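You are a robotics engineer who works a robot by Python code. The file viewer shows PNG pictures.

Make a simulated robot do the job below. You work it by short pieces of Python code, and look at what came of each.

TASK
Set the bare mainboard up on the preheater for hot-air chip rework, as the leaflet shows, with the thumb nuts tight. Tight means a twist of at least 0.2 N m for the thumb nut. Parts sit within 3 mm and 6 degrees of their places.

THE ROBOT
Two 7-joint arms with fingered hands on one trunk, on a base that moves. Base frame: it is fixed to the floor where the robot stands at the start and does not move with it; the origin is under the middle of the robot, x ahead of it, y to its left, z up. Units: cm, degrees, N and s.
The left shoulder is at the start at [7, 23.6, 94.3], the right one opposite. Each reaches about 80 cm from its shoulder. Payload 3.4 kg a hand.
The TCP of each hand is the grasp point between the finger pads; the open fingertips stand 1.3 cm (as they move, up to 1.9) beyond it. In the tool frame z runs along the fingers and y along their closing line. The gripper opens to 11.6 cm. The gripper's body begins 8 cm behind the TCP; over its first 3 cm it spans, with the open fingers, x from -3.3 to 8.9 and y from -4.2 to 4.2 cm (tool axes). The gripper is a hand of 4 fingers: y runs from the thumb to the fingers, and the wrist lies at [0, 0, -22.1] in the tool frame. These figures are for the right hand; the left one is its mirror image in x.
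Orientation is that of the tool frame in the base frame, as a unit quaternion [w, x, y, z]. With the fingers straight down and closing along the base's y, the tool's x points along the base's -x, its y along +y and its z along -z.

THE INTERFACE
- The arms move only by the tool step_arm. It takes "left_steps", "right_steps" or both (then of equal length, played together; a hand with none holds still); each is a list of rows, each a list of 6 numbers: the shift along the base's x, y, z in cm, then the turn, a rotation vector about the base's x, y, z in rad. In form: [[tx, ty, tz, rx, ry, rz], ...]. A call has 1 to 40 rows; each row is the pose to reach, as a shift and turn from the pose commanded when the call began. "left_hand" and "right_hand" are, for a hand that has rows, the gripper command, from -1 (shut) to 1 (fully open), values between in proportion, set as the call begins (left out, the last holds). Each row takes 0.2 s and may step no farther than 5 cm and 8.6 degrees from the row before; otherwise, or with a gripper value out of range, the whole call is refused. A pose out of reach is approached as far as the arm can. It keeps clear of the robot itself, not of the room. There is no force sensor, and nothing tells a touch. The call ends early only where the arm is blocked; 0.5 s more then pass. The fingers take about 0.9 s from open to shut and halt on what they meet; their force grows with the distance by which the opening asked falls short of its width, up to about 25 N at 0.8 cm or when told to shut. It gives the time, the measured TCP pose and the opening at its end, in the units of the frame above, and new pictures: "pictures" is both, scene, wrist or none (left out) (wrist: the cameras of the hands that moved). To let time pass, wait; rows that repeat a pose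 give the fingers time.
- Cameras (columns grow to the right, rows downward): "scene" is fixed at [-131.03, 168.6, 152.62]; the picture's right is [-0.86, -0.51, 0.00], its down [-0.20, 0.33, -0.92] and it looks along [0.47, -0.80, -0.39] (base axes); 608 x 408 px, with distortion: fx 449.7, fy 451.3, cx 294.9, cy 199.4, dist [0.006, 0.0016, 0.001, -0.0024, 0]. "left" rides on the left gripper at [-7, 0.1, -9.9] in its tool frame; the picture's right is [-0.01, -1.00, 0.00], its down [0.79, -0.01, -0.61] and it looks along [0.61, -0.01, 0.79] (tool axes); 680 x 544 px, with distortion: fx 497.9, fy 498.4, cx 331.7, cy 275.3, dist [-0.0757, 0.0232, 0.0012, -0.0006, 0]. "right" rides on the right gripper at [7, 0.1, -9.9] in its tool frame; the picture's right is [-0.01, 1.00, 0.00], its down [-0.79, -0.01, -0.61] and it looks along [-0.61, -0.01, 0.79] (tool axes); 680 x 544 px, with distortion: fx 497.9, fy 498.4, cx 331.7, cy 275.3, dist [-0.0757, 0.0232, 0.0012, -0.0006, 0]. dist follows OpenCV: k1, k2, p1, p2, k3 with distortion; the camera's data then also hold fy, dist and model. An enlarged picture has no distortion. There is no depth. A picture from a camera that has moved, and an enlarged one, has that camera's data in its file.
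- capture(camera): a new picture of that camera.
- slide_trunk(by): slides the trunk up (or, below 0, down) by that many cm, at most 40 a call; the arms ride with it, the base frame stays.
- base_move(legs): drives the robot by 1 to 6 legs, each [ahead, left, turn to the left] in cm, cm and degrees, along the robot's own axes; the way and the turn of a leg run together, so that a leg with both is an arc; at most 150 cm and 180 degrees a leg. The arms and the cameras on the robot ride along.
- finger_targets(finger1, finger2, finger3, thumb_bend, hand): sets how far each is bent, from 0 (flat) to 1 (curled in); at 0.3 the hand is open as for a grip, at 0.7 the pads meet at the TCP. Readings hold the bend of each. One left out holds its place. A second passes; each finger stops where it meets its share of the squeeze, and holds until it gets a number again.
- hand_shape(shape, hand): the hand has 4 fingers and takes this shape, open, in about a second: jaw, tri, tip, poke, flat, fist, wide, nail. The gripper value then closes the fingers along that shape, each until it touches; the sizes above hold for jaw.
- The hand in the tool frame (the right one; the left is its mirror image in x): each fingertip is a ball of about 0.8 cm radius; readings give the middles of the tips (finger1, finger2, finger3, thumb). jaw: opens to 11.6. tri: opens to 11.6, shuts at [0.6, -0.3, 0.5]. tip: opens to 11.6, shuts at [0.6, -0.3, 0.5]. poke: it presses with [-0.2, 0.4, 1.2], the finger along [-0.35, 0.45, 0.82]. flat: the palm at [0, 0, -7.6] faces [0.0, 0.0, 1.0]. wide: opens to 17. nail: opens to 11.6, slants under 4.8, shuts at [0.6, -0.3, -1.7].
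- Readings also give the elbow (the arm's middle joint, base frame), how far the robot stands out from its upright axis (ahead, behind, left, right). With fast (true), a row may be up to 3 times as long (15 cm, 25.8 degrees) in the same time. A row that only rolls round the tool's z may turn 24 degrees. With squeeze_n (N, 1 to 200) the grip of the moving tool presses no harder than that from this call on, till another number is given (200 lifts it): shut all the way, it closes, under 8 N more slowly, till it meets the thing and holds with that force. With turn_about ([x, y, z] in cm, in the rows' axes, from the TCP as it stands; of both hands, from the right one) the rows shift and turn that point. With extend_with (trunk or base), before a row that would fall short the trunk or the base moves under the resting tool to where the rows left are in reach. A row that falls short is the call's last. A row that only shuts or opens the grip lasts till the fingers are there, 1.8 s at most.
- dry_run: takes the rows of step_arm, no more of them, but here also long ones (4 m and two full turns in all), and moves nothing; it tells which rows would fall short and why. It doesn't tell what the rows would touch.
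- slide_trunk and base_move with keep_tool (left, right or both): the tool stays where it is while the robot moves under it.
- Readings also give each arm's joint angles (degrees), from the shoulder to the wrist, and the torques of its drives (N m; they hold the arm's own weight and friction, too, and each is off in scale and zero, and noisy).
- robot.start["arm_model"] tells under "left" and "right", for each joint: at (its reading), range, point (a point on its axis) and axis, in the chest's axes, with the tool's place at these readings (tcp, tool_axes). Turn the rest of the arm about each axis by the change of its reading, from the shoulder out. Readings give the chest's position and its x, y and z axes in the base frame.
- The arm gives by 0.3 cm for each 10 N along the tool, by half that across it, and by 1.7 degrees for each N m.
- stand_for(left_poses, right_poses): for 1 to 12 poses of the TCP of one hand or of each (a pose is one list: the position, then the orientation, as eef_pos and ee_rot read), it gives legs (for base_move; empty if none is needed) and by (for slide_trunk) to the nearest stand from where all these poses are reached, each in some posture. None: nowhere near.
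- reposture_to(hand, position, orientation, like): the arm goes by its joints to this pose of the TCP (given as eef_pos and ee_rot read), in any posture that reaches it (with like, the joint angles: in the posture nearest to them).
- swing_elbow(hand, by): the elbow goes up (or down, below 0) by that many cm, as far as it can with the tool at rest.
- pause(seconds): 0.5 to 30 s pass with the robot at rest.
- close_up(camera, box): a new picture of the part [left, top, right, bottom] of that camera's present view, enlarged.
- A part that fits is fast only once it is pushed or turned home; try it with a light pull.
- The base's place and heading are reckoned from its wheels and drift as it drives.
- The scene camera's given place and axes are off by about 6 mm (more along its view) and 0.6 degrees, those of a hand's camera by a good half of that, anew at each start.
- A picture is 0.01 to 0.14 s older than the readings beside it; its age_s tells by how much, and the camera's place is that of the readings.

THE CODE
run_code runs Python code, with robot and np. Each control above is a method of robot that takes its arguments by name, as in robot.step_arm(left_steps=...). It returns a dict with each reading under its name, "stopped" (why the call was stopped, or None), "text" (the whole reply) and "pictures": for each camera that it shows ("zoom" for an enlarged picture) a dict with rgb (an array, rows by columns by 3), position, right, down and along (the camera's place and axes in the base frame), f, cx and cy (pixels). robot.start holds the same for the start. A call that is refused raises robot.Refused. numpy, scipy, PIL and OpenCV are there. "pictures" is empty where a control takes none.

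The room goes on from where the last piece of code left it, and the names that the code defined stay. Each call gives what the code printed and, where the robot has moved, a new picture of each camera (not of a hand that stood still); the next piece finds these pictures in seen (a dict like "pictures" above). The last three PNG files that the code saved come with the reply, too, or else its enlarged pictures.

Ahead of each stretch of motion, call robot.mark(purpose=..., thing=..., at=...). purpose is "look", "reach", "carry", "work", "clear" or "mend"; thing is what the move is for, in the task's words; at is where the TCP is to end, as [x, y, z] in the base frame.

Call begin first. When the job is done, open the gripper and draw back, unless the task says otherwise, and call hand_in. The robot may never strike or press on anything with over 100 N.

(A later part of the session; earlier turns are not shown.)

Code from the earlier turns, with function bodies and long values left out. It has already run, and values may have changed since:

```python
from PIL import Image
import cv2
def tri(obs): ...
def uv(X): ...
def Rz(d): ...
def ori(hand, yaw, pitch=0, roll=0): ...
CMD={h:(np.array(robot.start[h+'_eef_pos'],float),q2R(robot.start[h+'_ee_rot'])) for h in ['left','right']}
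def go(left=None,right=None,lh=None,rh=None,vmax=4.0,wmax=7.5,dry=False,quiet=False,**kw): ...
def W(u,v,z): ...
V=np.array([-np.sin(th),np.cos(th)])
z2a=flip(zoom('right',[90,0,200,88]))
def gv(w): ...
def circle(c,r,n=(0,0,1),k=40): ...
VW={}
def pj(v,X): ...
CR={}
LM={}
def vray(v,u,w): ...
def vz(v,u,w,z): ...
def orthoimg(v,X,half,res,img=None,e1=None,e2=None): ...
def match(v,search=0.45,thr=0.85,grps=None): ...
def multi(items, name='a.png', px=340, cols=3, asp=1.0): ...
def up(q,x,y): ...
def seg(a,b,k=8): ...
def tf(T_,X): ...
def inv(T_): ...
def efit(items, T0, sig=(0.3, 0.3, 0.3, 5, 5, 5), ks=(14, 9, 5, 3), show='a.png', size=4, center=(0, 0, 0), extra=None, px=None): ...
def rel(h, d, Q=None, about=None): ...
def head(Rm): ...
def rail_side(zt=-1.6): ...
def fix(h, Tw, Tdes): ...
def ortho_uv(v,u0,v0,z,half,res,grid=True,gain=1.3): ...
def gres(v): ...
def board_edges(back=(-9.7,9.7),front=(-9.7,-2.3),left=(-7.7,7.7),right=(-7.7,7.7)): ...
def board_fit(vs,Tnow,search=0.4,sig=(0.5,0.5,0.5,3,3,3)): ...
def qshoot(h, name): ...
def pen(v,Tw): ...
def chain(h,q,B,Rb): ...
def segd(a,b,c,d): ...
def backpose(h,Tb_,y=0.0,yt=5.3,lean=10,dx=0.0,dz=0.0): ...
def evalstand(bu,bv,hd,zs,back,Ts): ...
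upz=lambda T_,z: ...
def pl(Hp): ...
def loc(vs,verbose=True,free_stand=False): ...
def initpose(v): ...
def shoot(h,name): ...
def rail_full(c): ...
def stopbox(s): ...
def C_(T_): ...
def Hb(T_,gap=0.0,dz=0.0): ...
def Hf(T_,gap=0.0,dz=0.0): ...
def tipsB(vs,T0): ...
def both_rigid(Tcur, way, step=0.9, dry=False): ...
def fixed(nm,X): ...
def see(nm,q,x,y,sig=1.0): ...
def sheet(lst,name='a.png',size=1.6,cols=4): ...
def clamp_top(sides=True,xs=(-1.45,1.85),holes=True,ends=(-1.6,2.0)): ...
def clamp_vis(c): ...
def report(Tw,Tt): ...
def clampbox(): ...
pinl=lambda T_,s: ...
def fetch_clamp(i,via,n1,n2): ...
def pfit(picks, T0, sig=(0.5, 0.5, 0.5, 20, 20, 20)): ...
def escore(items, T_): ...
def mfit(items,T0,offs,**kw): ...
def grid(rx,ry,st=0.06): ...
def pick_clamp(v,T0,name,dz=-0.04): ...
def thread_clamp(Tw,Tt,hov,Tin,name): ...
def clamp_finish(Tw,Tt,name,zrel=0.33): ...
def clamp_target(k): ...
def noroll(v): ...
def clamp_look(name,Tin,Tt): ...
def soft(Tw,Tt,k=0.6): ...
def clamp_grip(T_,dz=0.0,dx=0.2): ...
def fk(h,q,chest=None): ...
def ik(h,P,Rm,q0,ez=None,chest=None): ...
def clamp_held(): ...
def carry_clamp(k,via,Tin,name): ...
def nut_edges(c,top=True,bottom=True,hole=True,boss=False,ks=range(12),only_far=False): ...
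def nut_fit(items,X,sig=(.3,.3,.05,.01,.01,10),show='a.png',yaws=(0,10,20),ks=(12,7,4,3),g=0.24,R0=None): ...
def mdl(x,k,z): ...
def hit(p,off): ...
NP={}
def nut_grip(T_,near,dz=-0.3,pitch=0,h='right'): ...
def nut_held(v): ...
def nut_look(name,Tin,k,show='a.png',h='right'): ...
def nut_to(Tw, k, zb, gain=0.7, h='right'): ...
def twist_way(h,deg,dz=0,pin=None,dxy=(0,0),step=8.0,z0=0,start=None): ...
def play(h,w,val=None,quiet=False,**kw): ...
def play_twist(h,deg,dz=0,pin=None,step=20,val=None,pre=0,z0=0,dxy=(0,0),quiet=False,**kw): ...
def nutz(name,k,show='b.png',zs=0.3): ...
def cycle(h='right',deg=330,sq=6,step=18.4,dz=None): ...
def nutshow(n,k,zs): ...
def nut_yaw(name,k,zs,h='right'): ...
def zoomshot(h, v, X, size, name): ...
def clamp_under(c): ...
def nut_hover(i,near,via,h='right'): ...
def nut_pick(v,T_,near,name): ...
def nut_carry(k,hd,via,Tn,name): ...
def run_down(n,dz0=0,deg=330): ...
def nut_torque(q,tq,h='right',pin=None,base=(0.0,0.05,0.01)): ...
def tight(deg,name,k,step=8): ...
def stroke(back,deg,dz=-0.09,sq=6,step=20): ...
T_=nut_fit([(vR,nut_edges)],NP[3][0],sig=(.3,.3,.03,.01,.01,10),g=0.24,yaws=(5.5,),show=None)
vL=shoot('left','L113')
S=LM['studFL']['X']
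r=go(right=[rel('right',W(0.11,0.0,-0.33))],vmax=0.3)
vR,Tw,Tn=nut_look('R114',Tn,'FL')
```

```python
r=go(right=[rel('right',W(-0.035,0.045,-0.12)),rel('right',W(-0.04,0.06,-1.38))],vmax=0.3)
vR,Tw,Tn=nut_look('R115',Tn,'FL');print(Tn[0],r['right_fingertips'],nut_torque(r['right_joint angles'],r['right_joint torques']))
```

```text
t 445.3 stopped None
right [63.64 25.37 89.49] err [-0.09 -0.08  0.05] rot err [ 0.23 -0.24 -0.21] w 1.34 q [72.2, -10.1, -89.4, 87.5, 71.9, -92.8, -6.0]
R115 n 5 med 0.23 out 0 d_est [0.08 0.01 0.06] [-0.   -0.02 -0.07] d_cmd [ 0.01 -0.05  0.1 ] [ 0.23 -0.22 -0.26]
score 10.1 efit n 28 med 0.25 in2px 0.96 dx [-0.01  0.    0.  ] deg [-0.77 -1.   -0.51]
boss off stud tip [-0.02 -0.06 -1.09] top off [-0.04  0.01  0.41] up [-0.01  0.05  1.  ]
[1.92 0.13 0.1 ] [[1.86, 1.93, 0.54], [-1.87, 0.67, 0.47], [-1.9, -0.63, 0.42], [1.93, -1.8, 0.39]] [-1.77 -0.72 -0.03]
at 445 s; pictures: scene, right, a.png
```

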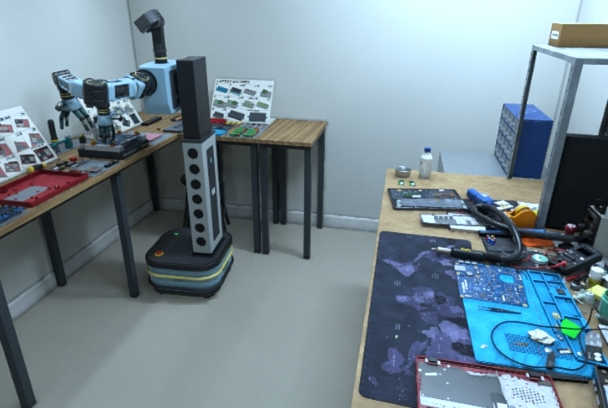

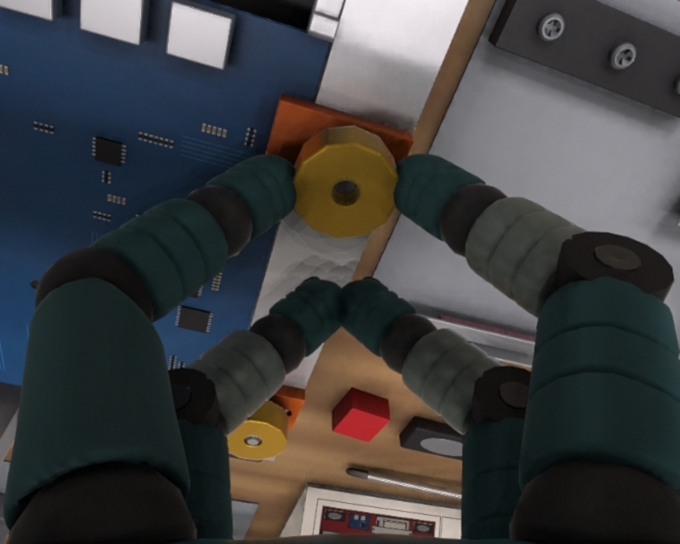

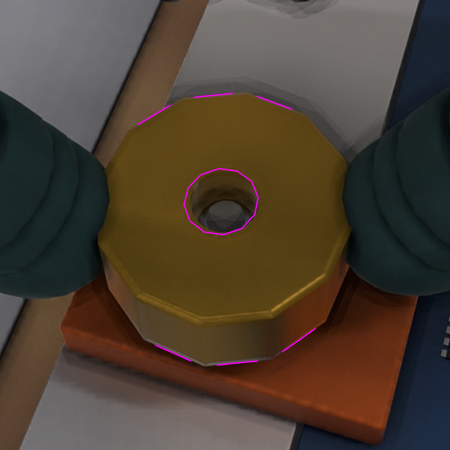

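```python
robot.mark(purpose='work',thing='screw the thumb nut down',at=(CMD['right'][0]-[0,0,0.5]).round(1).tolist())
pinN=np.array([1.91,0.08,0.3])
r=play_twist('right',-168,-0.07,step=14,fast=True)
if not r['stopped']:
    r=play_twist('right',338,-0.04,step=24.5,val=gv(3.4),pre=1,fast=True)
if not r['stopped']:
    r=play_twist('right',-338,-0.09,step=20,val=-1,pre=1,fast=True,squeeze_n=6)
vR,T_=nut_yaw('R116','FL',0.25)
```

```text
t 448.3 stopped None
right [60.64 22.97 89.52] err [-0.12 -0.12  0.15] rot err [-0.01 -0.05 -0.1 ] w 1.3 q [58.1, -9.5, -82.0, 95.5, 58.9, -104.6, 163.5]
   tq [9.64, -7.57, 5.83, 2.12, -0.07, 0.26, -0.05] tips [[1.98, 1.77, 0.36], [1.84, -1.66, 0.5]]
t 452.6 stopped None
right [60.34 23.62 89.43] err [-0.02 -0.08  0.1 ] rot err [-0.12 -0.18  0.2 ] w 3.41 q [83.2, -11.1, -98.4, 94.0, 82.7, -83.6, -167.3]
   tq [9.63, -1.77, 6.35, 0.18, -0.03, 0.06, -0.03] tips [[1.89, 2.5, 0.42], [1.81, -2.56, 0.54]]
t 457.2 stopped None
right [60.69 23.12 89.36] err [-0.07  0.03  0.12] rot err [-0.3   0.32 -0.35] w 1.24 q [58.5, -9.5, -82.4, 94.9, 59.6, -103.9, 163.6]
   tq [9.52, -7.83, 6.01, 1.99, -0.29, 0.35, 0.06] tips [[1.88, 1.76, 0.36], [1.77, -1.73, 0.54]]
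score 11.7 efit n 30 med 0.35 in2px 0.73 dx [0.   0.   0.01] deg [ 0. -0. -0.]
nut yaw in hand -3.0 abs 13.6 off [0.02 0.01 0.32]
at 457 s; pictures: scene, right, b.png
```

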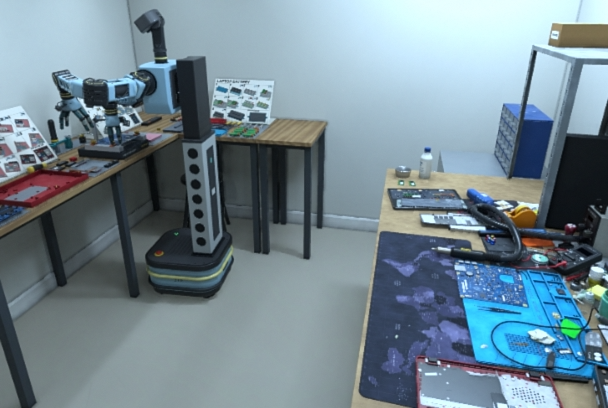

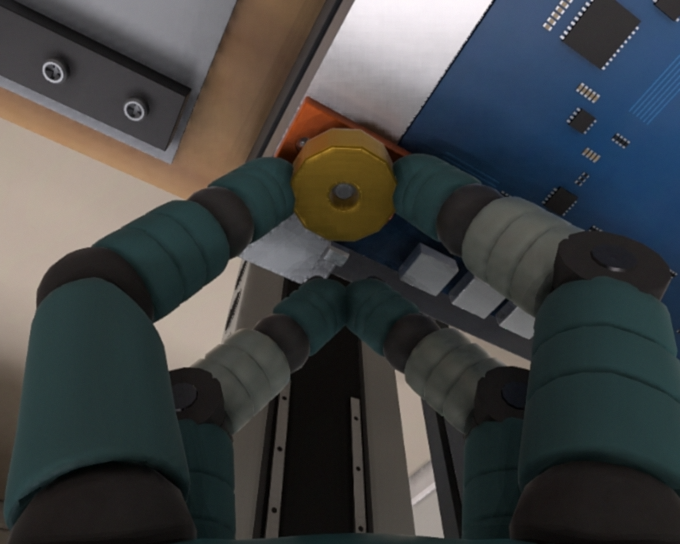

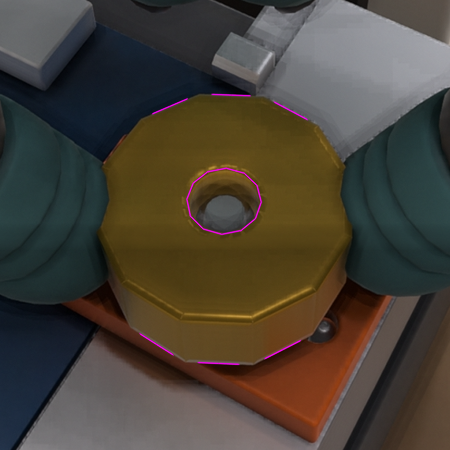

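```python
for b,d in ((340,343),(343,343),(343,343)):
    r=stroke(b,d)
    if r['stopped']: break
vR,T_=nut_yaw('R117','FL',0.0)
multi([(VW['R107'],LM['studBL']['X'],1.5),(VW['R110'],LM['studBL']['X'],1.5),(vR,LM['studFL']['X'],1.5)],'a.png',px=340)
```

```text
t 466.4 stopped None
right [60.65 23.1  89.24] err [-0.04 -0.06  0.09] rot err [-0.04  0.31  0.18] w 1.16 q [58.9, -9.4, -82.8, 95.4, 60.0, -103.6, 166.8]
   tq [8.67, -7.45, 4.98, 2.26, 0.31, -0.24, 0.06] tips [[1.94, 1.89, 0.42], [1.77, -1.71, 0.54]]
t 475.7 stopped None
right [60.65 23.08 89.14] err [-0.04 -0.08  0.08] rot err [-0.4   0.29  0.29] w 1.44 q [59.9, -9.3, -83.5, 95.0, 61.0, -102.9, 166.9]
   tq [9.47, -5.43, 5.78, 2.24, 0.03, -0.16, 0.07] tips [[1.84, 1.82, 0.44], [1.84, -1.85, 0.44]]
t 485.1 stopped None
right [60.75 23.07 88.98] err [ 0.06 -0.09  0.01] rot err [-0.06  0.05 -0.18] w 1.45 q [60.0, -9.4, -83.9, 94.7, 60.9, -102.2, 167.4]
   tq [8.46, -7.95, 5.28, 1.81, -0.02, 0.56, 0.01] tips [[1.92, 1.8, 0.5], [1.9, -1.79, 0.35]]
score 11.5 efit n 31 med 0.33 in2px 0.74 dx [0. 0. 0.] deg [ 0.   -0.   -0.02]
nut yaw in hand -3.0 abs 10.7 off [ 0.01 -0.02  0.07]
at 485 s; pictures: scene, right, b.png, a.png
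```

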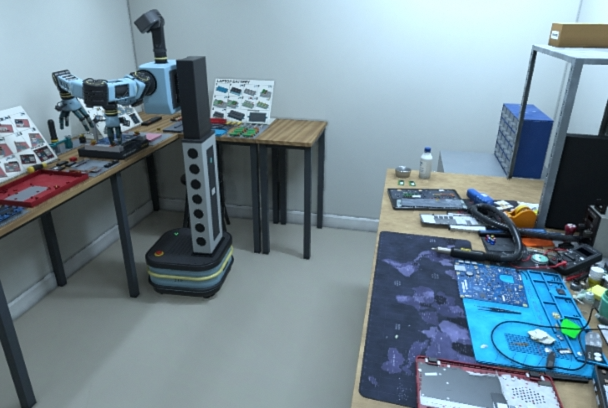

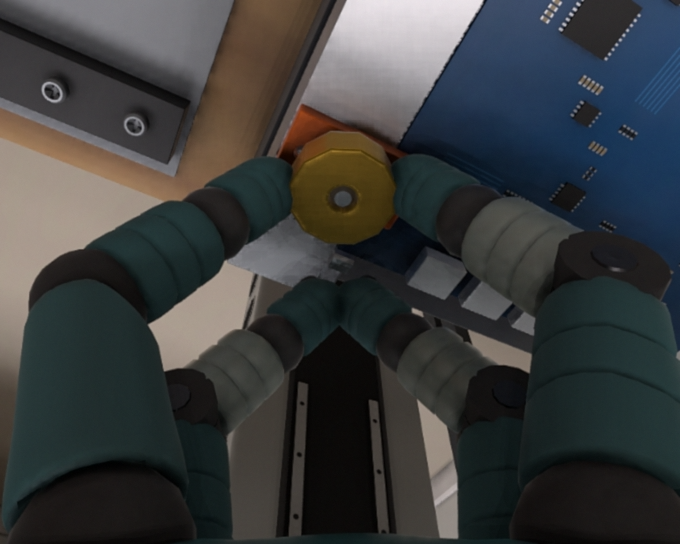

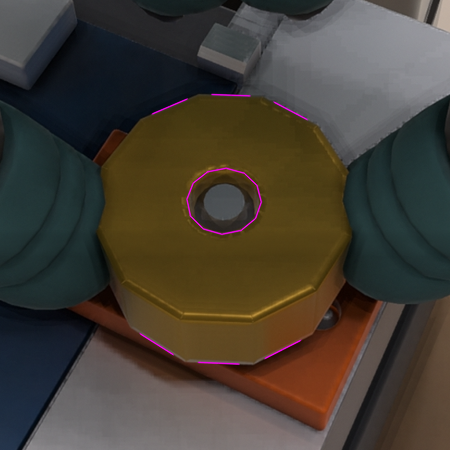

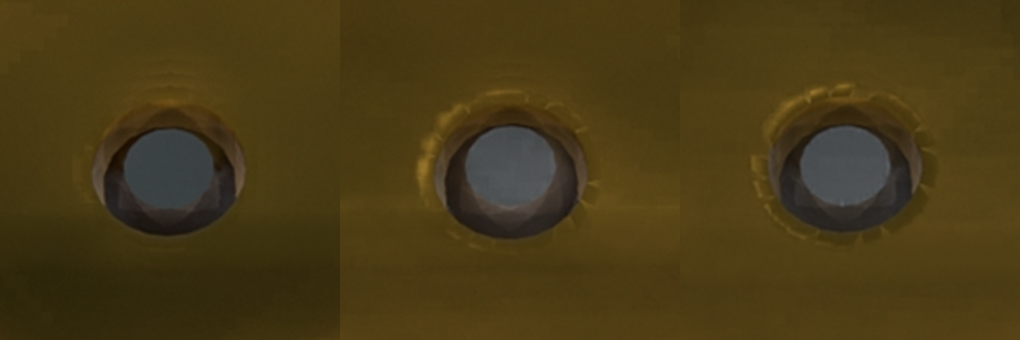

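```python
robot.mark(purpose='work',thing='tighten the thumb nut',at=CMD['right'][0].round(1).tolist())
r=play_twist('right',343,0.02,step=24.5,val=gv(3.4),pre=1,fast=True)
if not r['stopped']:
    r=play_twist('right',-270,-0.06,step=14.3,val=-1,pre=1,fast=True,squeeze_n=200);print(nut_torque(r['right_joint angles'],r['right_joint torques']))
vR,T_=nut_yaw('R118','FL',-0.05)
```

```text
t 489.4 stopped None
right [60.31 23.66 89.05] err [-0.07  0.03  0.06] rot err [ 0.08 -0.02  0.07] w 3.46 q [83.5, -11.2, -99.3, 93.9, 82.9, -82.3, -169.1]
   tq [10.2, -2.36, 6.51, 0.13, -0.03, 0.02, 0.0] tips [[1.89, 2.53, 0.57], [1.91, -2.5, 0.4]]
t 494.4 stopped None
right [62.88 22.55 89.01] err [-0.03 -0.14  0.08] rot err [-0.01 -0.13  0.2 ] w 1.38 q [69.7, -5.8, -89.3, 95.4, 69.9, -94.6, 95.0]
   tq [10.13, -4.7, 6.02, 0.91, 0.22, -0.19, 0.2] tips [[1.84, 1.8, 0.38], [1.8, -1.48, 0.33]]
[-1.16 -0.95  0.21]
score 11.8 efit n 26 med 0.94 in2px 0.77 dx [-0.01  0.01  0.02] deg [ 0.   -0.    2.23]
nut yaw in hand -6.7 abs 20.4 off [-0.02  0.01  0.03]
at 494 s; pictures: scene, right, b.png
```

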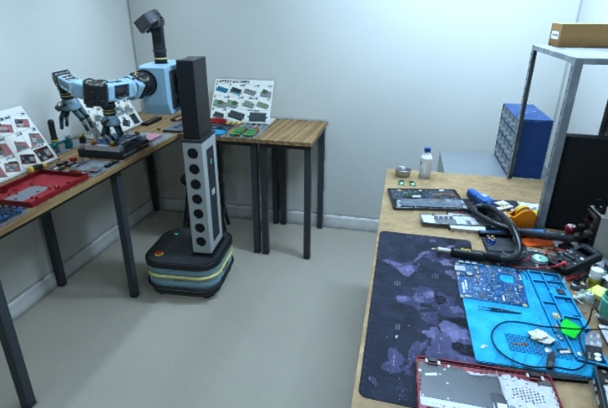

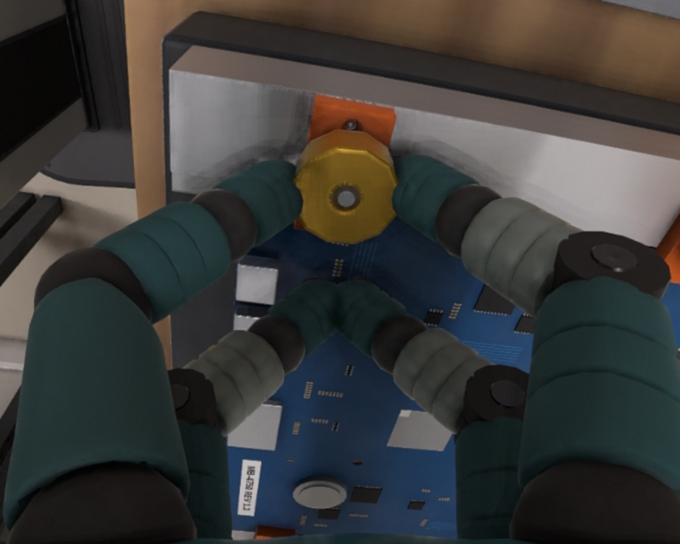

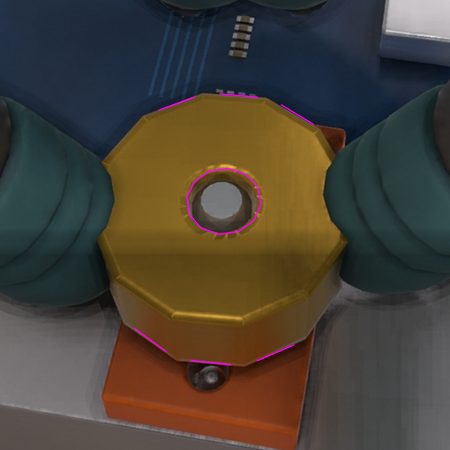

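```python
vR,T_=tight(70,'R119','FL',7.8)
```

```text
t 496.7 stopped None
right [60.61 22.95 89.  ] err [-0.15 -0.14  0.09] rot err [-0.16  0.01  0.52] w 1.43 q [61.2, -8.8, -84.9, 95.3, 62.0, -101.2, 164.2]
   tq [9.4, -3.9, 4.98, 1.57, 0.19, -0.25, 0.28] tips [[1.84, 1.8, 0.38], [1.67, -1.54, 0.36]]
force x,y and twist [-1.42  0.99  0.25]
score 11.7 efit n 30 med 0.59 in2px 0.80 dx [0.01 0.01 0.02] deg [0.   0.   1.96]
nut yaw in hand 4.8 abs 22.4 off [ 0.02 -0.02  0.02]
at 497 s; pictures: scene, right, b.png
```

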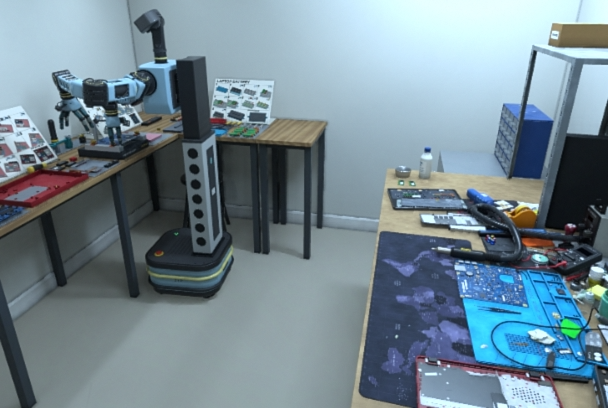

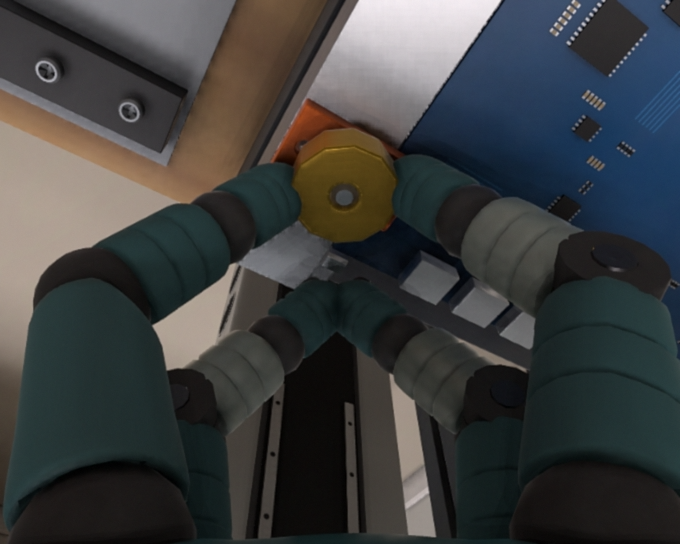

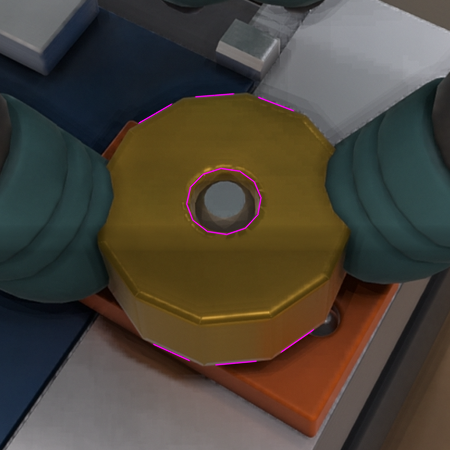

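```python
r=play_twist('right',129,0.0,step=22,val=gv(3.4),pre=1,fast=True)
r=play_twist('right',-42,-0.01,step=7,val=-1,pre=2,squeeze_n=200);print(nut_torque(r['right_joint angles'],r['right_joint torques']))
vR,T_=nut_yaw('R120','FL',-0.05)
```

```text
t 499.3 stopped None
right [64.1 24.  89. ] err [ 0.08 -0.21  0.09] rot err [-0.08 -0.31  0.12] w 3.51 q [75.1, -7.6, -92.4, 90.7, 74.9, -89.9, 34.4]
   tq [11.29, -2.58, 6.08, 1.06, -0.06, 0.15, -0.08] tips [[1.92, 2.58, 0.41], [1.91, -2.47, 0.44]]
t 502.1 stopped None
right [63.4  22.89 88.93] err [ 0.01 -0.1   0.03] rot err [-0.35 -0.09  0.49] w 1.27 q [71.9, -6.0, -90.5, 94.2, 72.1, -92.9, 77.3]
   tq [9.54, -1.67, 5.53, 1.25, 0.18, -0.47, 0.33] tips [[1.8, 1.84, 0.39], [1.74, -1.42, 0.27]]
[-2.07 -1.36  0.34]
score 11.7 efit n 28 med 0.64 in2px 0.86 dx [-0.    0.01  0.02] deg [ 0.   -0.   -0.05]
nut yaw in hand 5.6 abs 19.9 off [-0.03  0.02  0.05]
at 502 s; pictures: scene, right, b.png
```

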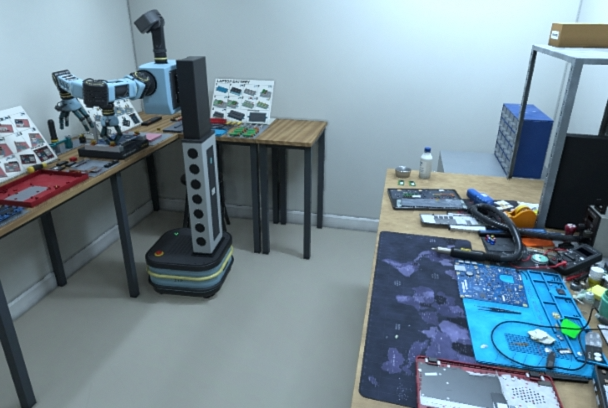

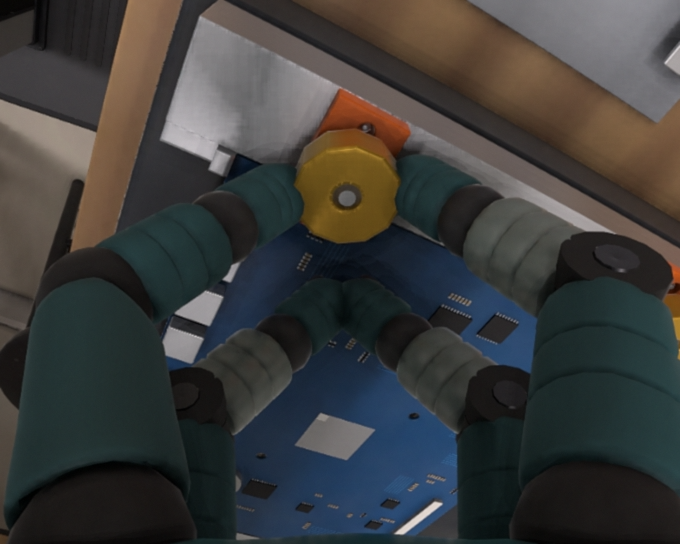

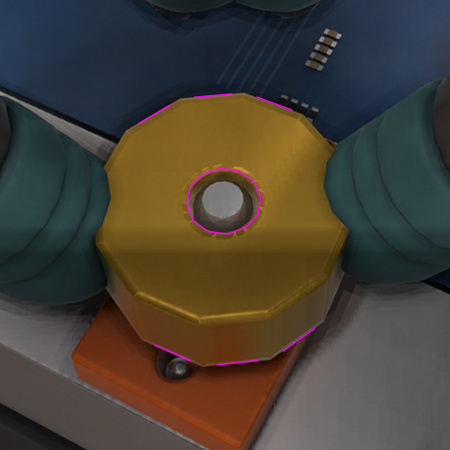

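```python
X=W(82.4,-28.1,81.6)
multi([(VW['R99'],X,10),(VW['R100'],X,10),(VW['R86'],X,10),(VW['R89'],X,10)],'a.png',px=520,cols=2)
Xc=W(81.7,-35.9,81.3)
multi([(VW['R62'],Xc,5),(VW['R111'],Xc,5),(VW['R98'],Xc,5),(VW['R42'],Xc,6)],'b.png',px=520,cols=2)
```

```text
at 502 s; pictures: a.png, b.png
```

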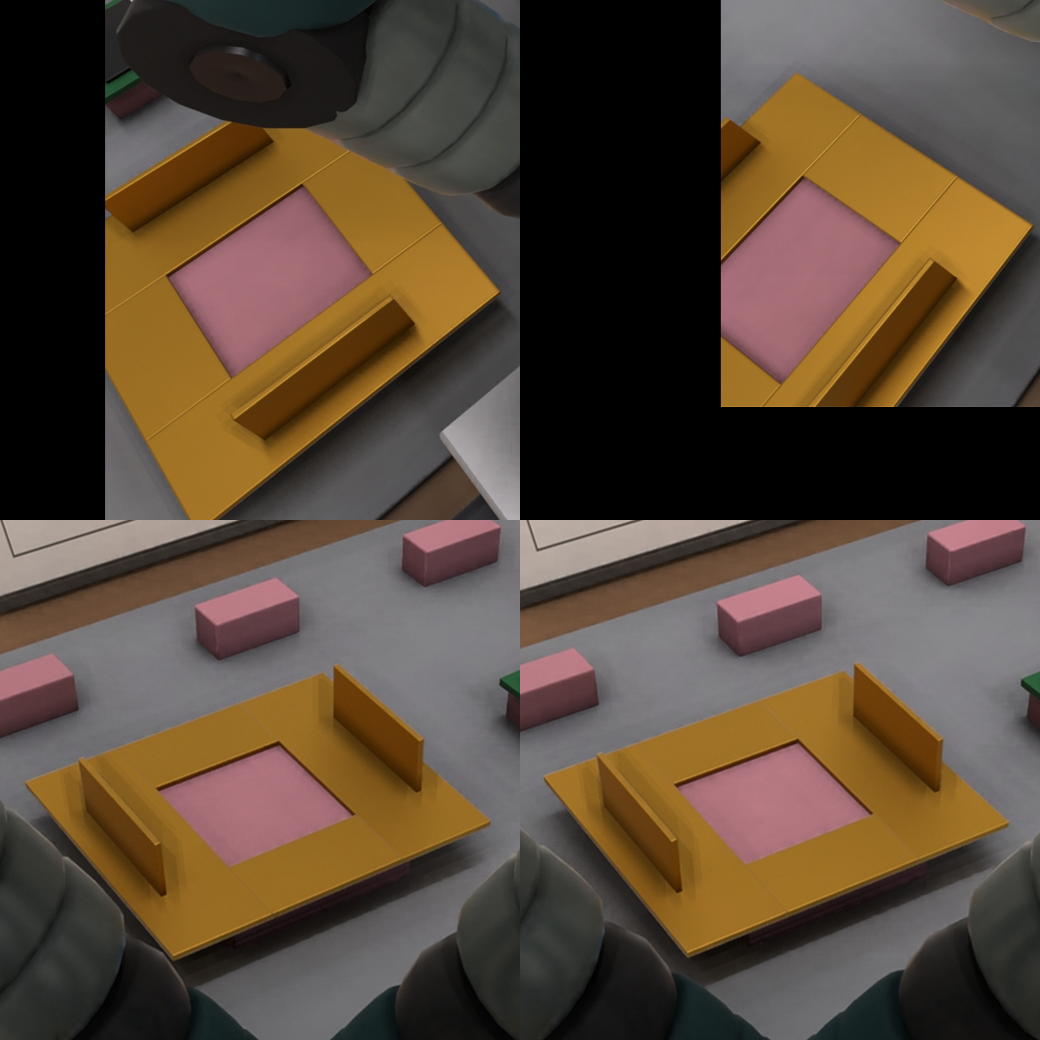

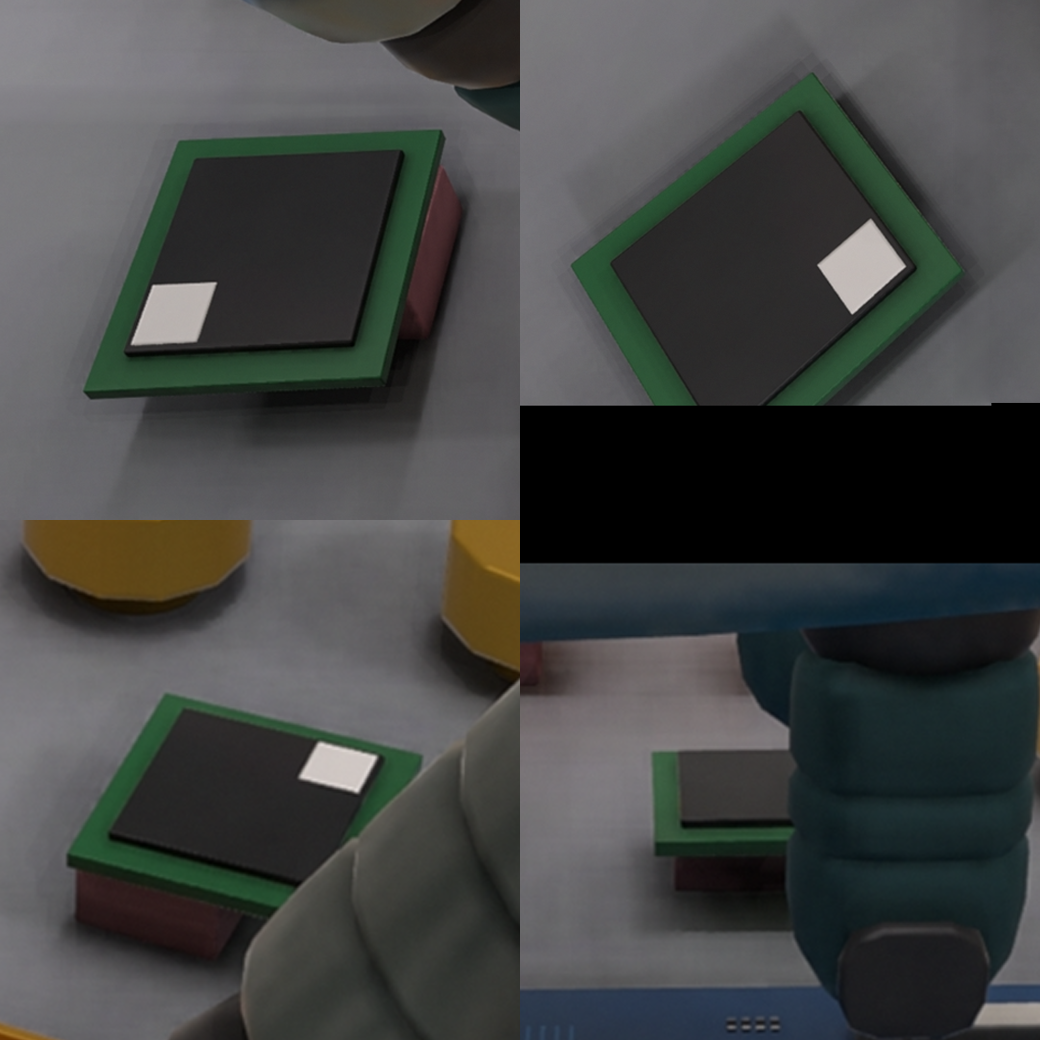

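```python
A=CR['a'];B=CR['b']
def tr(*obs):
    X,e=tri([up(*o) for o in obs]);return uv(X).round(2),np.round(e,2)
for nm,p in dict(BL=(26,781),BR=(324,675),FR=(490,821),FL=(175,956),wBL=(157,787),wBR=(281,741),wFR=(355,814),wFL=(232,866)).items(): print('R86',nm,uv(vz(*up(A,*p),81.2)).round(2))
for p in [(499,292),(167,274),(304,184),(373,274),(232,377)]: print('R99',p,uv(vz(*up(A,*p),81.2)).round(2))
for p in [(797,73),(1031,225),(803,176),(901,243),(782,384)]: print('R100',p,uv(vz(*up(A,*p),81.2)).round(2))
for p in [(181,141),(443,130),(385,378),(85,391)]: print('R62',p,uv(vz(*up(B,*p),81.25)).round(2))
for p in [(812,72),(963,270),(571,266)]: print('R111',p,uv(vz(*up(B,*p),81.25)).round(2))
for p in [(167,694),(421,755),(68,854)]: print('R98',p,uv(vz(*up(B,*p),81.25)).round(2))
```

```text
R86 BL [ 85.41 -24.55  81.2 ]
R86 BR [ 85.16 -31.43  81.2 ]
R86 FR [ 79.31 -31.34  81.2 ]
R86 FL [ 79.42 -24.44  81.2 ]
R86 wBL [ 83.8  -26.59  81.2 ]
R86 wBR [ 83.7  -29.42  81.2 ]
R86 wFR [ 80.93 -29.33  81.2 ]
R86 wFL [ 80.94 -26.56  81.2 ]
R99 (499, 292) [ 79.56 -24.44  81.2 ]
R99 (167, 274) [ 83.83 -29.43  81.2 ]
R99 (304, 184) [ 80.99 -29.33  81.2 ]
R99 (373, 274) [ 81.05 -26.52  81.2 ]
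R99 (232, 377) [ 83.89 -26.59  81.2 ]
R100 (797, 73) [ 79.44 -31.35  81.2 ]
R100 (1031, 225) [ 79.57 -24.45  81.2 ]
R100 (803, 176) [ 81.03 -29.32  81.2 ]
R100 (901, 243) [ 81.06 -26.5   81.2 ]
R100 (782, 384) [ 83.91 -26.54  81.2 ]
R62 (181, 141) [ 80.45 -34.5   81.25]
R62 (443, 130) [ 83.1  -34.44  81.25]
R62 (385, 378) [ 83.19 -37.1   81.25]
R62 (85, 391) [ 80.5  -37.16  81.25]
R111 (812, 72) [ 83.11 -37.07  81.25]
R111 (963, 270) [ 80.43 -37.14  81.25]
R111 (571, 266) [ 83.04 -34.4   81.25]
R98 (167, 694) [ 83.03 -36.87  81.25]
R98 (421, 755) [ 80.41 -36.93  81.25]
R98 (68, 854) [ 82.99 -34.21  81.25]
at 502 s; pictures: none, as the robot has not moved
```

```python
SH=dict(a=3.0,b=3.5,w=1.425,t=0.1,ty=2.8,tt=0.15,th=1.2,tl=1.5)
def sh_edges(c,outer=True,window=True,tabs=True):
    p=SH;cs=[]
    def rect(a,b,z,m=0.15,k=7): return [seg([-a+m,b,z],[a-m,b,z],k),seg([-a+m,-b,z],[a-m,-b,z],k),seg([a,-b+m,z],[a,b-m,z],k),seg([-a,-b+m,z],[-a,b-m,z],k)]
    if outer:
        vis=[c[1]>p['b'],c[1]<-p['b'],c[0]>p['a'],c[0]<-p['a']];top=rect(p['a'],p['b'],0);bot=rect(p['a'],p['b'],-p['t'])
        cs+=[bot[i] if vis[i] else top[i] for i in range(4)]
    if window:
        vis=[c[1]<p['w'],c[1]>-p['w'],c[0]<p['w'],c[0]>-p['w']];top=rect(p['w'],p['w'],0);bot=rect(p['w'],p['w'],-p['t'])
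        cs+=[bot[i] if vis[i] else top[i] for i in range(4)]
    if tabs:
        for s in (1,-1):
            y=s*p['ty']+np.sign(c[1]-s*p['ty'])*p['tt']/2
            cs+=[seg([-p['tl']+.1,y,p['th']],[p['tl']-.1,y,p['th']],7),seg([-p['tl']+.1,y,0],[p['tl']-.1,y,0],7)]
    return cs
its=[(VW[n],lambda c:sh_edges(c,tabs=False)) for n in ['R86','R89','R99','R100']]
TS0=efit(its,(W(82.45,-28.0,81.15),Rz(17)),sig=(.3,.3,.2,.01,.01,2),ks=(16,10,5,3),show=None);print(uv(TS0[0]),head(TS0[1]))
Ti=inv(TS0)
def onplane(q,p,n,d):
    o,r_=vray(*up(q,*p));o=tf(Ti,o)[0];r_=Ti[1]@r_;return (o+r_*(d-o[n])/r_[n]).round(2)
print('left tab base front',onplane(A,(165,893),2,0),'right base',onplane(A,(418,790),2,0),onplane(A,(334,714),2,0),'R99 near base',onplane(A,(265,439),2,0),onplane(A,(414,324),2,0),'far base',onplane(A,(133,231),2,0),onplane(A,(273,141),2,0))
print('tops',onplane(A,(335,668),1,-2.7),onplane(A,(418,741),1,-2.7),onplane(A,(236,417),1,2.85),onplane(A,(394,298),1,2.85))
v=VW['R120'];Image.fromarray(np.hstack([ortho_uv(v,71.72,-7.28,86.95,4.5,0.018),ortho_uv(VW['R85'],71.72,-7.28,86.95,4.5,0.018)])).save('c.png')
```

```text
efit n 185 med 0.89 in2px 0.78 dx [0.02 0.02 0.01] deg [ 0.    0.   -0.08]
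[ 82.47 -27.98  81.16] 16.919821460559845
left tab base front [-1.5   2.79  0.  ] right base [-1.52 -2.85  0.  ] [ 1.5  -2.84  0.  ] R99 near base [1.48 2.85 0.  ] [-1.48  2.87  0.  ] far base [ 1.49 -2.85  0.  ] [-1.5  -2.85  0.  ]
tops [ 1.25 -2.7   1.23] [-1.63 -2.7   1.23] [1.44 2.85 1.16] [-1.51  2.85  1.14]
ortho: v=-7.28-(x-250)*0.018, u=71.72-(y-250)*0.018
ortho: v=-7.28-(x-250)*0.018, u=71.72-(y-250)*0.018
at 502 s; pictures: c.png
```

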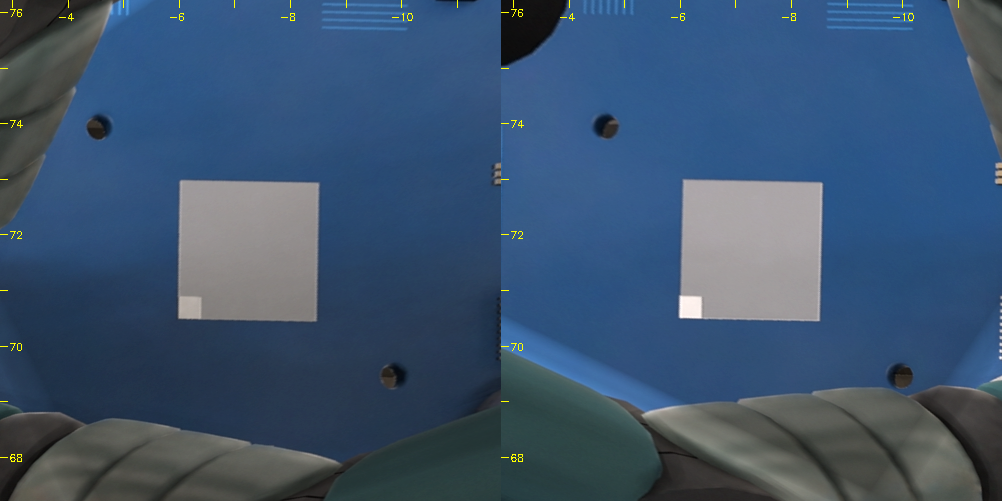

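```python
X=TS0[0];c=[]
for n,v in VW.items():
    d=X-v['position']
    if d@v['along']<2 or 'rgb' not in v: continue
    p=pj(v,X)[0]
    if 100<p[0]<2060 and 100<p[1]<1620: c.append((round(np.degrees(np.arcsin(-d[2]/np.linalg.norm(d)))),n,round(np.linalg.norm(d))))
print(sorted(c))
```

```text
[(20, 'R42', 38), (23, 'R49', 39), (23, 'R72', 45), (24, 'R48', 40), (24, 'R66', 43), (24, 'R70', 46), (24, 'R71', 45), (25, 'L31', 66), (25, 'L32', 66), (25, 'L33', 66), (25, 'L35', 66), (25, 'L36', 66), (25, 'L37', 66), (25, 'L38', 66), (25, 'L39', 66), (25, 'R47', 40), (25, 'R65', 43), (25, 'R69', 25), (26, 'L103', 65), (26, 'L104', 65), (26, 'L113', 65), (26, 'L51', 65), (26, 'L53', 65), (26, 'L77', 65), (26, 'L78', 65), (26, 'L79', 65), (26, 'L80', 65), (26, 'L81', 65), (26, 'L82', 65), (26, 'L83', 65), (26, 'L87', 65), (26, 'L88', 65), (26, 'L96', 65), (26, 'R64', 43), (26, 'R73', 46), (27, 'R67', 44), (30, 'L21', 40), (30, 'L49', 33), (30, 'R63', 20), (31, 'L41', 55), (31, 'L48', 33), (31, 'R46', 39), (32, 'L10', 60), (32, 'L12', 60), (32, 'L15', 60), (32, 'L16', 60), (32, 'L47', 33), (32, 'L9', 60), (32, 'R68', 27), (34, 'L50', 53), (35, 'L17', 50), (37, 'R86', 30), (37, 'R88', 30), (37, 'R89', 30), (37, 'R90', 30), (38, 'R91', 29), (39, 'R57', 16), (39, 'R62', 22), (43, 'R50', 42), (46, 'R12', 38), (48, 'R98', 24), (49, 'R56', 19), (52, 'R52', 13), (53, 'R99', 22), (56, 'R100', 22), (58, 'R17', 35), (58, 'R22', 35), (58, 'R28', 35), (59, 'R23', 35), (59, 'R31', 35), (59, 'R32', 35)]
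at 502 s; pictures: none, as the robot has not moved
```

```python
def pegs(T_): return [tf(T_,circle([s*2.25,s*2.65,z],0.15,k=10)) for s in (1,-1) for z in (-0.1,-0.6)]
multi([(VW[n],X,10,pegs(TS0)) for n in ['R42','R49','R69','R63','R48','L49']],'a.png',px=400,cols=3)
import os;print(sorted(f for f in os.listdir('.') if f.endswith('.png'))[:40])
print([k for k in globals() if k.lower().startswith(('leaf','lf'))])
```

```text
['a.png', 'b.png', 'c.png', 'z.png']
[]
at 502 s; pictures: a.png
```

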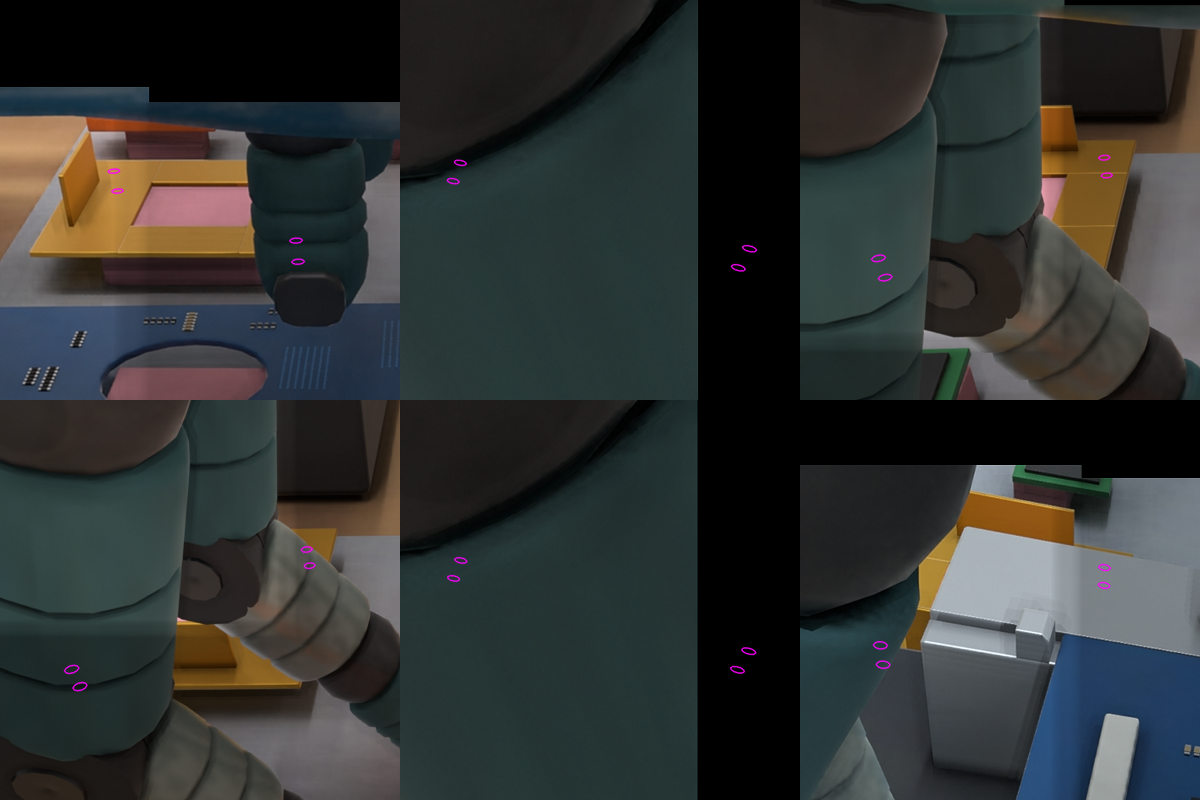

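```python
Xl=W(93.6+0.55*13,-47,93)
for n,v in VW.items():
    d=Xl-v['position']
    if d@v['along']<2 or 'rgb' not in v: continue
    p=pj(v,Xl)[0]
    if 100<p[0]<2060 and 100<p[1]<1620: print(n,p.round(),round(np.linalg.norm(d)),end=' | ')
e2=-W(0.55,0,1)/np.linalg.norm([0.55,1])
def leafview(v,X,half,res): return np.clip(orthoimg(v,X,half,res,img=v['rgb'],e1=np.r_[-V,0],e2=e2)[0]*1.15,0,255).astype(np.uint8)
```

```text
at 502 s; pictures: none, as the robot has not moved
```

```python
for zz in (84,88):
  for vv in (-30,-38,-47,-56):
    Xl=W(93.6+0.55*(zz-80),vv,zz);o=[]
    for n,v in VW.items():
        d=Xl-v['position']
        if d@v['along']<2 or 'rgb' not in v: continue
        p=pj(v,Xl)[0]
        if 100<p[0]<2060 and 100<p[1]<1620: o.append('%s:%d'%(n,np.linalg.norm(d)))
    print(zz,vv,o)
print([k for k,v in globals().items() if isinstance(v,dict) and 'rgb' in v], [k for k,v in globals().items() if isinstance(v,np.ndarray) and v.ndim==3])
```

```text
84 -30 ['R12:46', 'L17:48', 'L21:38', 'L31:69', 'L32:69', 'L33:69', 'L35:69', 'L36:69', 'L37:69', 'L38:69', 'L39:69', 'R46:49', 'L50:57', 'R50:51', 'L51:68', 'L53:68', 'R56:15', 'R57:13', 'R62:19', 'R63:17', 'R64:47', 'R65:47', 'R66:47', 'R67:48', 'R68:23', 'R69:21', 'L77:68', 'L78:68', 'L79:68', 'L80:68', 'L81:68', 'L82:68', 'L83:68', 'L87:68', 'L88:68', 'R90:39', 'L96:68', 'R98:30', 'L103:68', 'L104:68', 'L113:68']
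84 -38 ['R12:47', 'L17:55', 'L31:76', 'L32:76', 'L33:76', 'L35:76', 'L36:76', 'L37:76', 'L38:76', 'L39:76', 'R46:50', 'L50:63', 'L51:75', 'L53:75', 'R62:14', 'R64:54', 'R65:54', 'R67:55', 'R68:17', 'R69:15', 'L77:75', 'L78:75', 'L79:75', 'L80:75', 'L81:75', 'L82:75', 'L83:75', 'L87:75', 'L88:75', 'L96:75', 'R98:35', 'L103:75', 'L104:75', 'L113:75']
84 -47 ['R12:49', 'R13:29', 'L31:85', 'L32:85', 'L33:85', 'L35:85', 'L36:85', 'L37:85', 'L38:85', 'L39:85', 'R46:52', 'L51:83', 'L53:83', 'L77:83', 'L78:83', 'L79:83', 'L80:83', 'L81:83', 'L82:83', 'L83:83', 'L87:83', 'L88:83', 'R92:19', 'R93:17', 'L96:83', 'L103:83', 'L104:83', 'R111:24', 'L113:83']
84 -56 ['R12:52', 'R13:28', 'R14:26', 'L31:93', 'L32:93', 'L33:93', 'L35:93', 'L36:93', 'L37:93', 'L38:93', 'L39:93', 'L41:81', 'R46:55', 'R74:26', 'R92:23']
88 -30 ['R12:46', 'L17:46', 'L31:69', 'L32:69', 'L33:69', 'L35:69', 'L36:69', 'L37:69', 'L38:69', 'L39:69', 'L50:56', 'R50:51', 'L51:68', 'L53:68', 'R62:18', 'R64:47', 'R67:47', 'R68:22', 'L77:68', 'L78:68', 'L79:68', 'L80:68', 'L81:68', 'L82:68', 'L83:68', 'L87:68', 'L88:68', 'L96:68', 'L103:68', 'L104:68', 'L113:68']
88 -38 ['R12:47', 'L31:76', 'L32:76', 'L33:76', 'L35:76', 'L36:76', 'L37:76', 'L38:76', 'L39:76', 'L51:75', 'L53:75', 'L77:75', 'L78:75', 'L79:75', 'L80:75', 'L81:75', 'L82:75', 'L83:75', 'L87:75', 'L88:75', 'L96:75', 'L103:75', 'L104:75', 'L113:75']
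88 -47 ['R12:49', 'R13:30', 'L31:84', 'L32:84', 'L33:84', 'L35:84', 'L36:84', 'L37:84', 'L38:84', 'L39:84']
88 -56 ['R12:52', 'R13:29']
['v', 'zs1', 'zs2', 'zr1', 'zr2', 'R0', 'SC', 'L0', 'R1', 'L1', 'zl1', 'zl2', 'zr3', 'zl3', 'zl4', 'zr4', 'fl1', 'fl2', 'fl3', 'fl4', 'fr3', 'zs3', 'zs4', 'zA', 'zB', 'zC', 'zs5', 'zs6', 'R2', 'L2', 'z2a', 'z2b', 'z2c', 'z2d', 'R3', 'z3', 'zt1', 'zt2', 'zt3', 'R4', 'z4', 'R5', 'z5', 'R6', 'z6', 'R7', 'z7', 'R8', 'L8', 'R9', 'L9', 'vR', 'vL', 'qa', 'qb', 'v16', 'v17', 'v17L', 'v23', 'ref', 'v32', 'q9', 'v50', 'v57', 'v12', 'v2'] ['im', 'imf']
at 502 s; pictures: none, as the robot has not moved
```

```python
names=['zr1','zr2','zl1','zl2','zr3','zl3','zl4','zr4','fl1','fl2','fl3','fl4','fr3','zA','zB','zC','z2a','z2b','z2c','z2d','z3','zt1','zt2','zt3','z4','z5','z6','z7','zs3','zs5']
S_=np.zeros((5*170,6*200,3),np.uint8)
for i,n in enumerate(names):
    im=cv2.resize(globals()[n]['rgb'],(200,170),interpolation=cv2.INTER_AREA).copy();cv2.putText(im,n,(3,14),0,0.5,(255,255,0),1);S_[i//6*170:i//6*170+170,i%6*200:i%6*200+200]=im
Image.fromarray(S_).save('a.png')
```

```text
at 502 s; pictures: a.png
```

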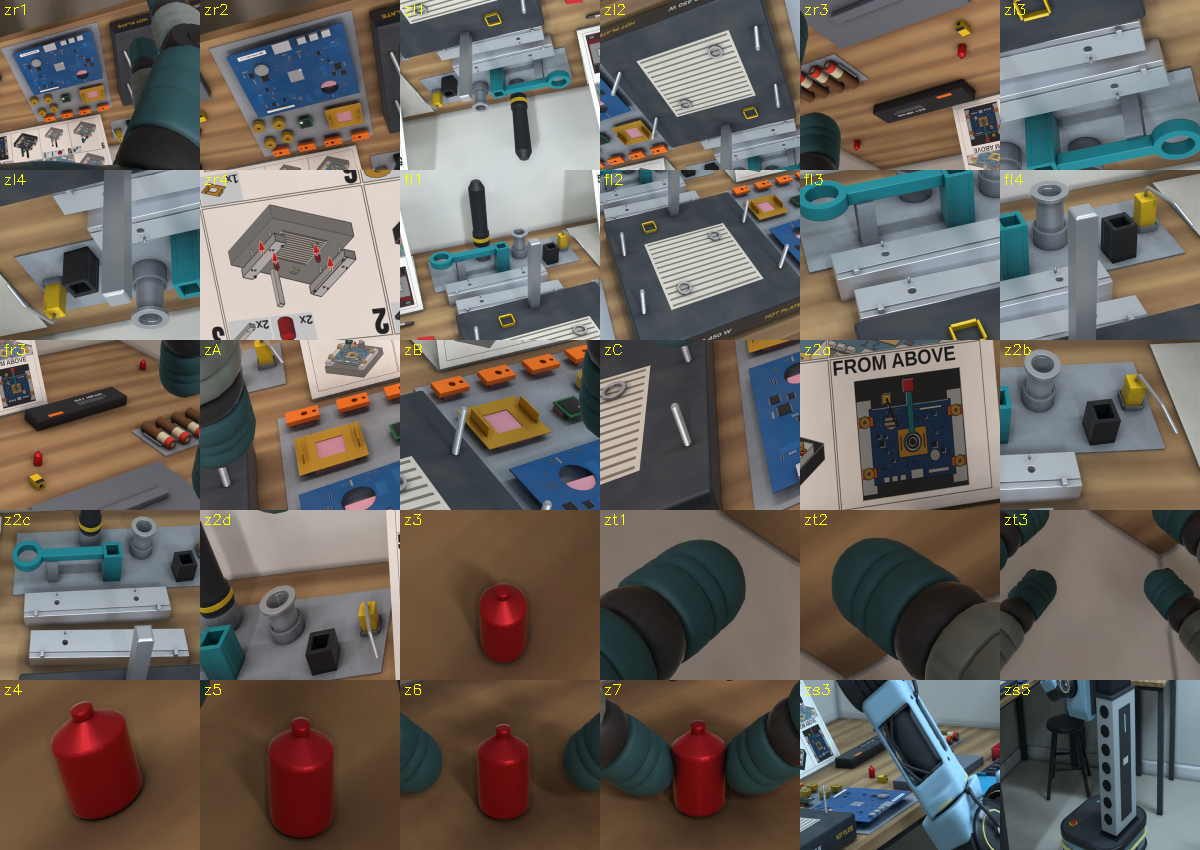

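```python
Image.fromarray(z2a['rgb']).save('a.png')
Image.fromarray(np.hstack([cv2.resize(globals()[n]['rgb'],(600,int(600*globals()[n]['rgb'].shape[0]/globals()[n]['rgb'].shape[1])))[:400] for n in ['zs1','zs2']])).save('b.png')
a=leafview(VW['R68'],W(93.6+0.55*5,-38,85),7,0.025);b=leafview(VW['R92'],W(93.6+0.55*5,-50,85),7,0.025)
Image.fromarray(np.hstack([a,b])).save('c.png')
```

```text
at 502 s; pictures: a.png, b.png, c.png
```

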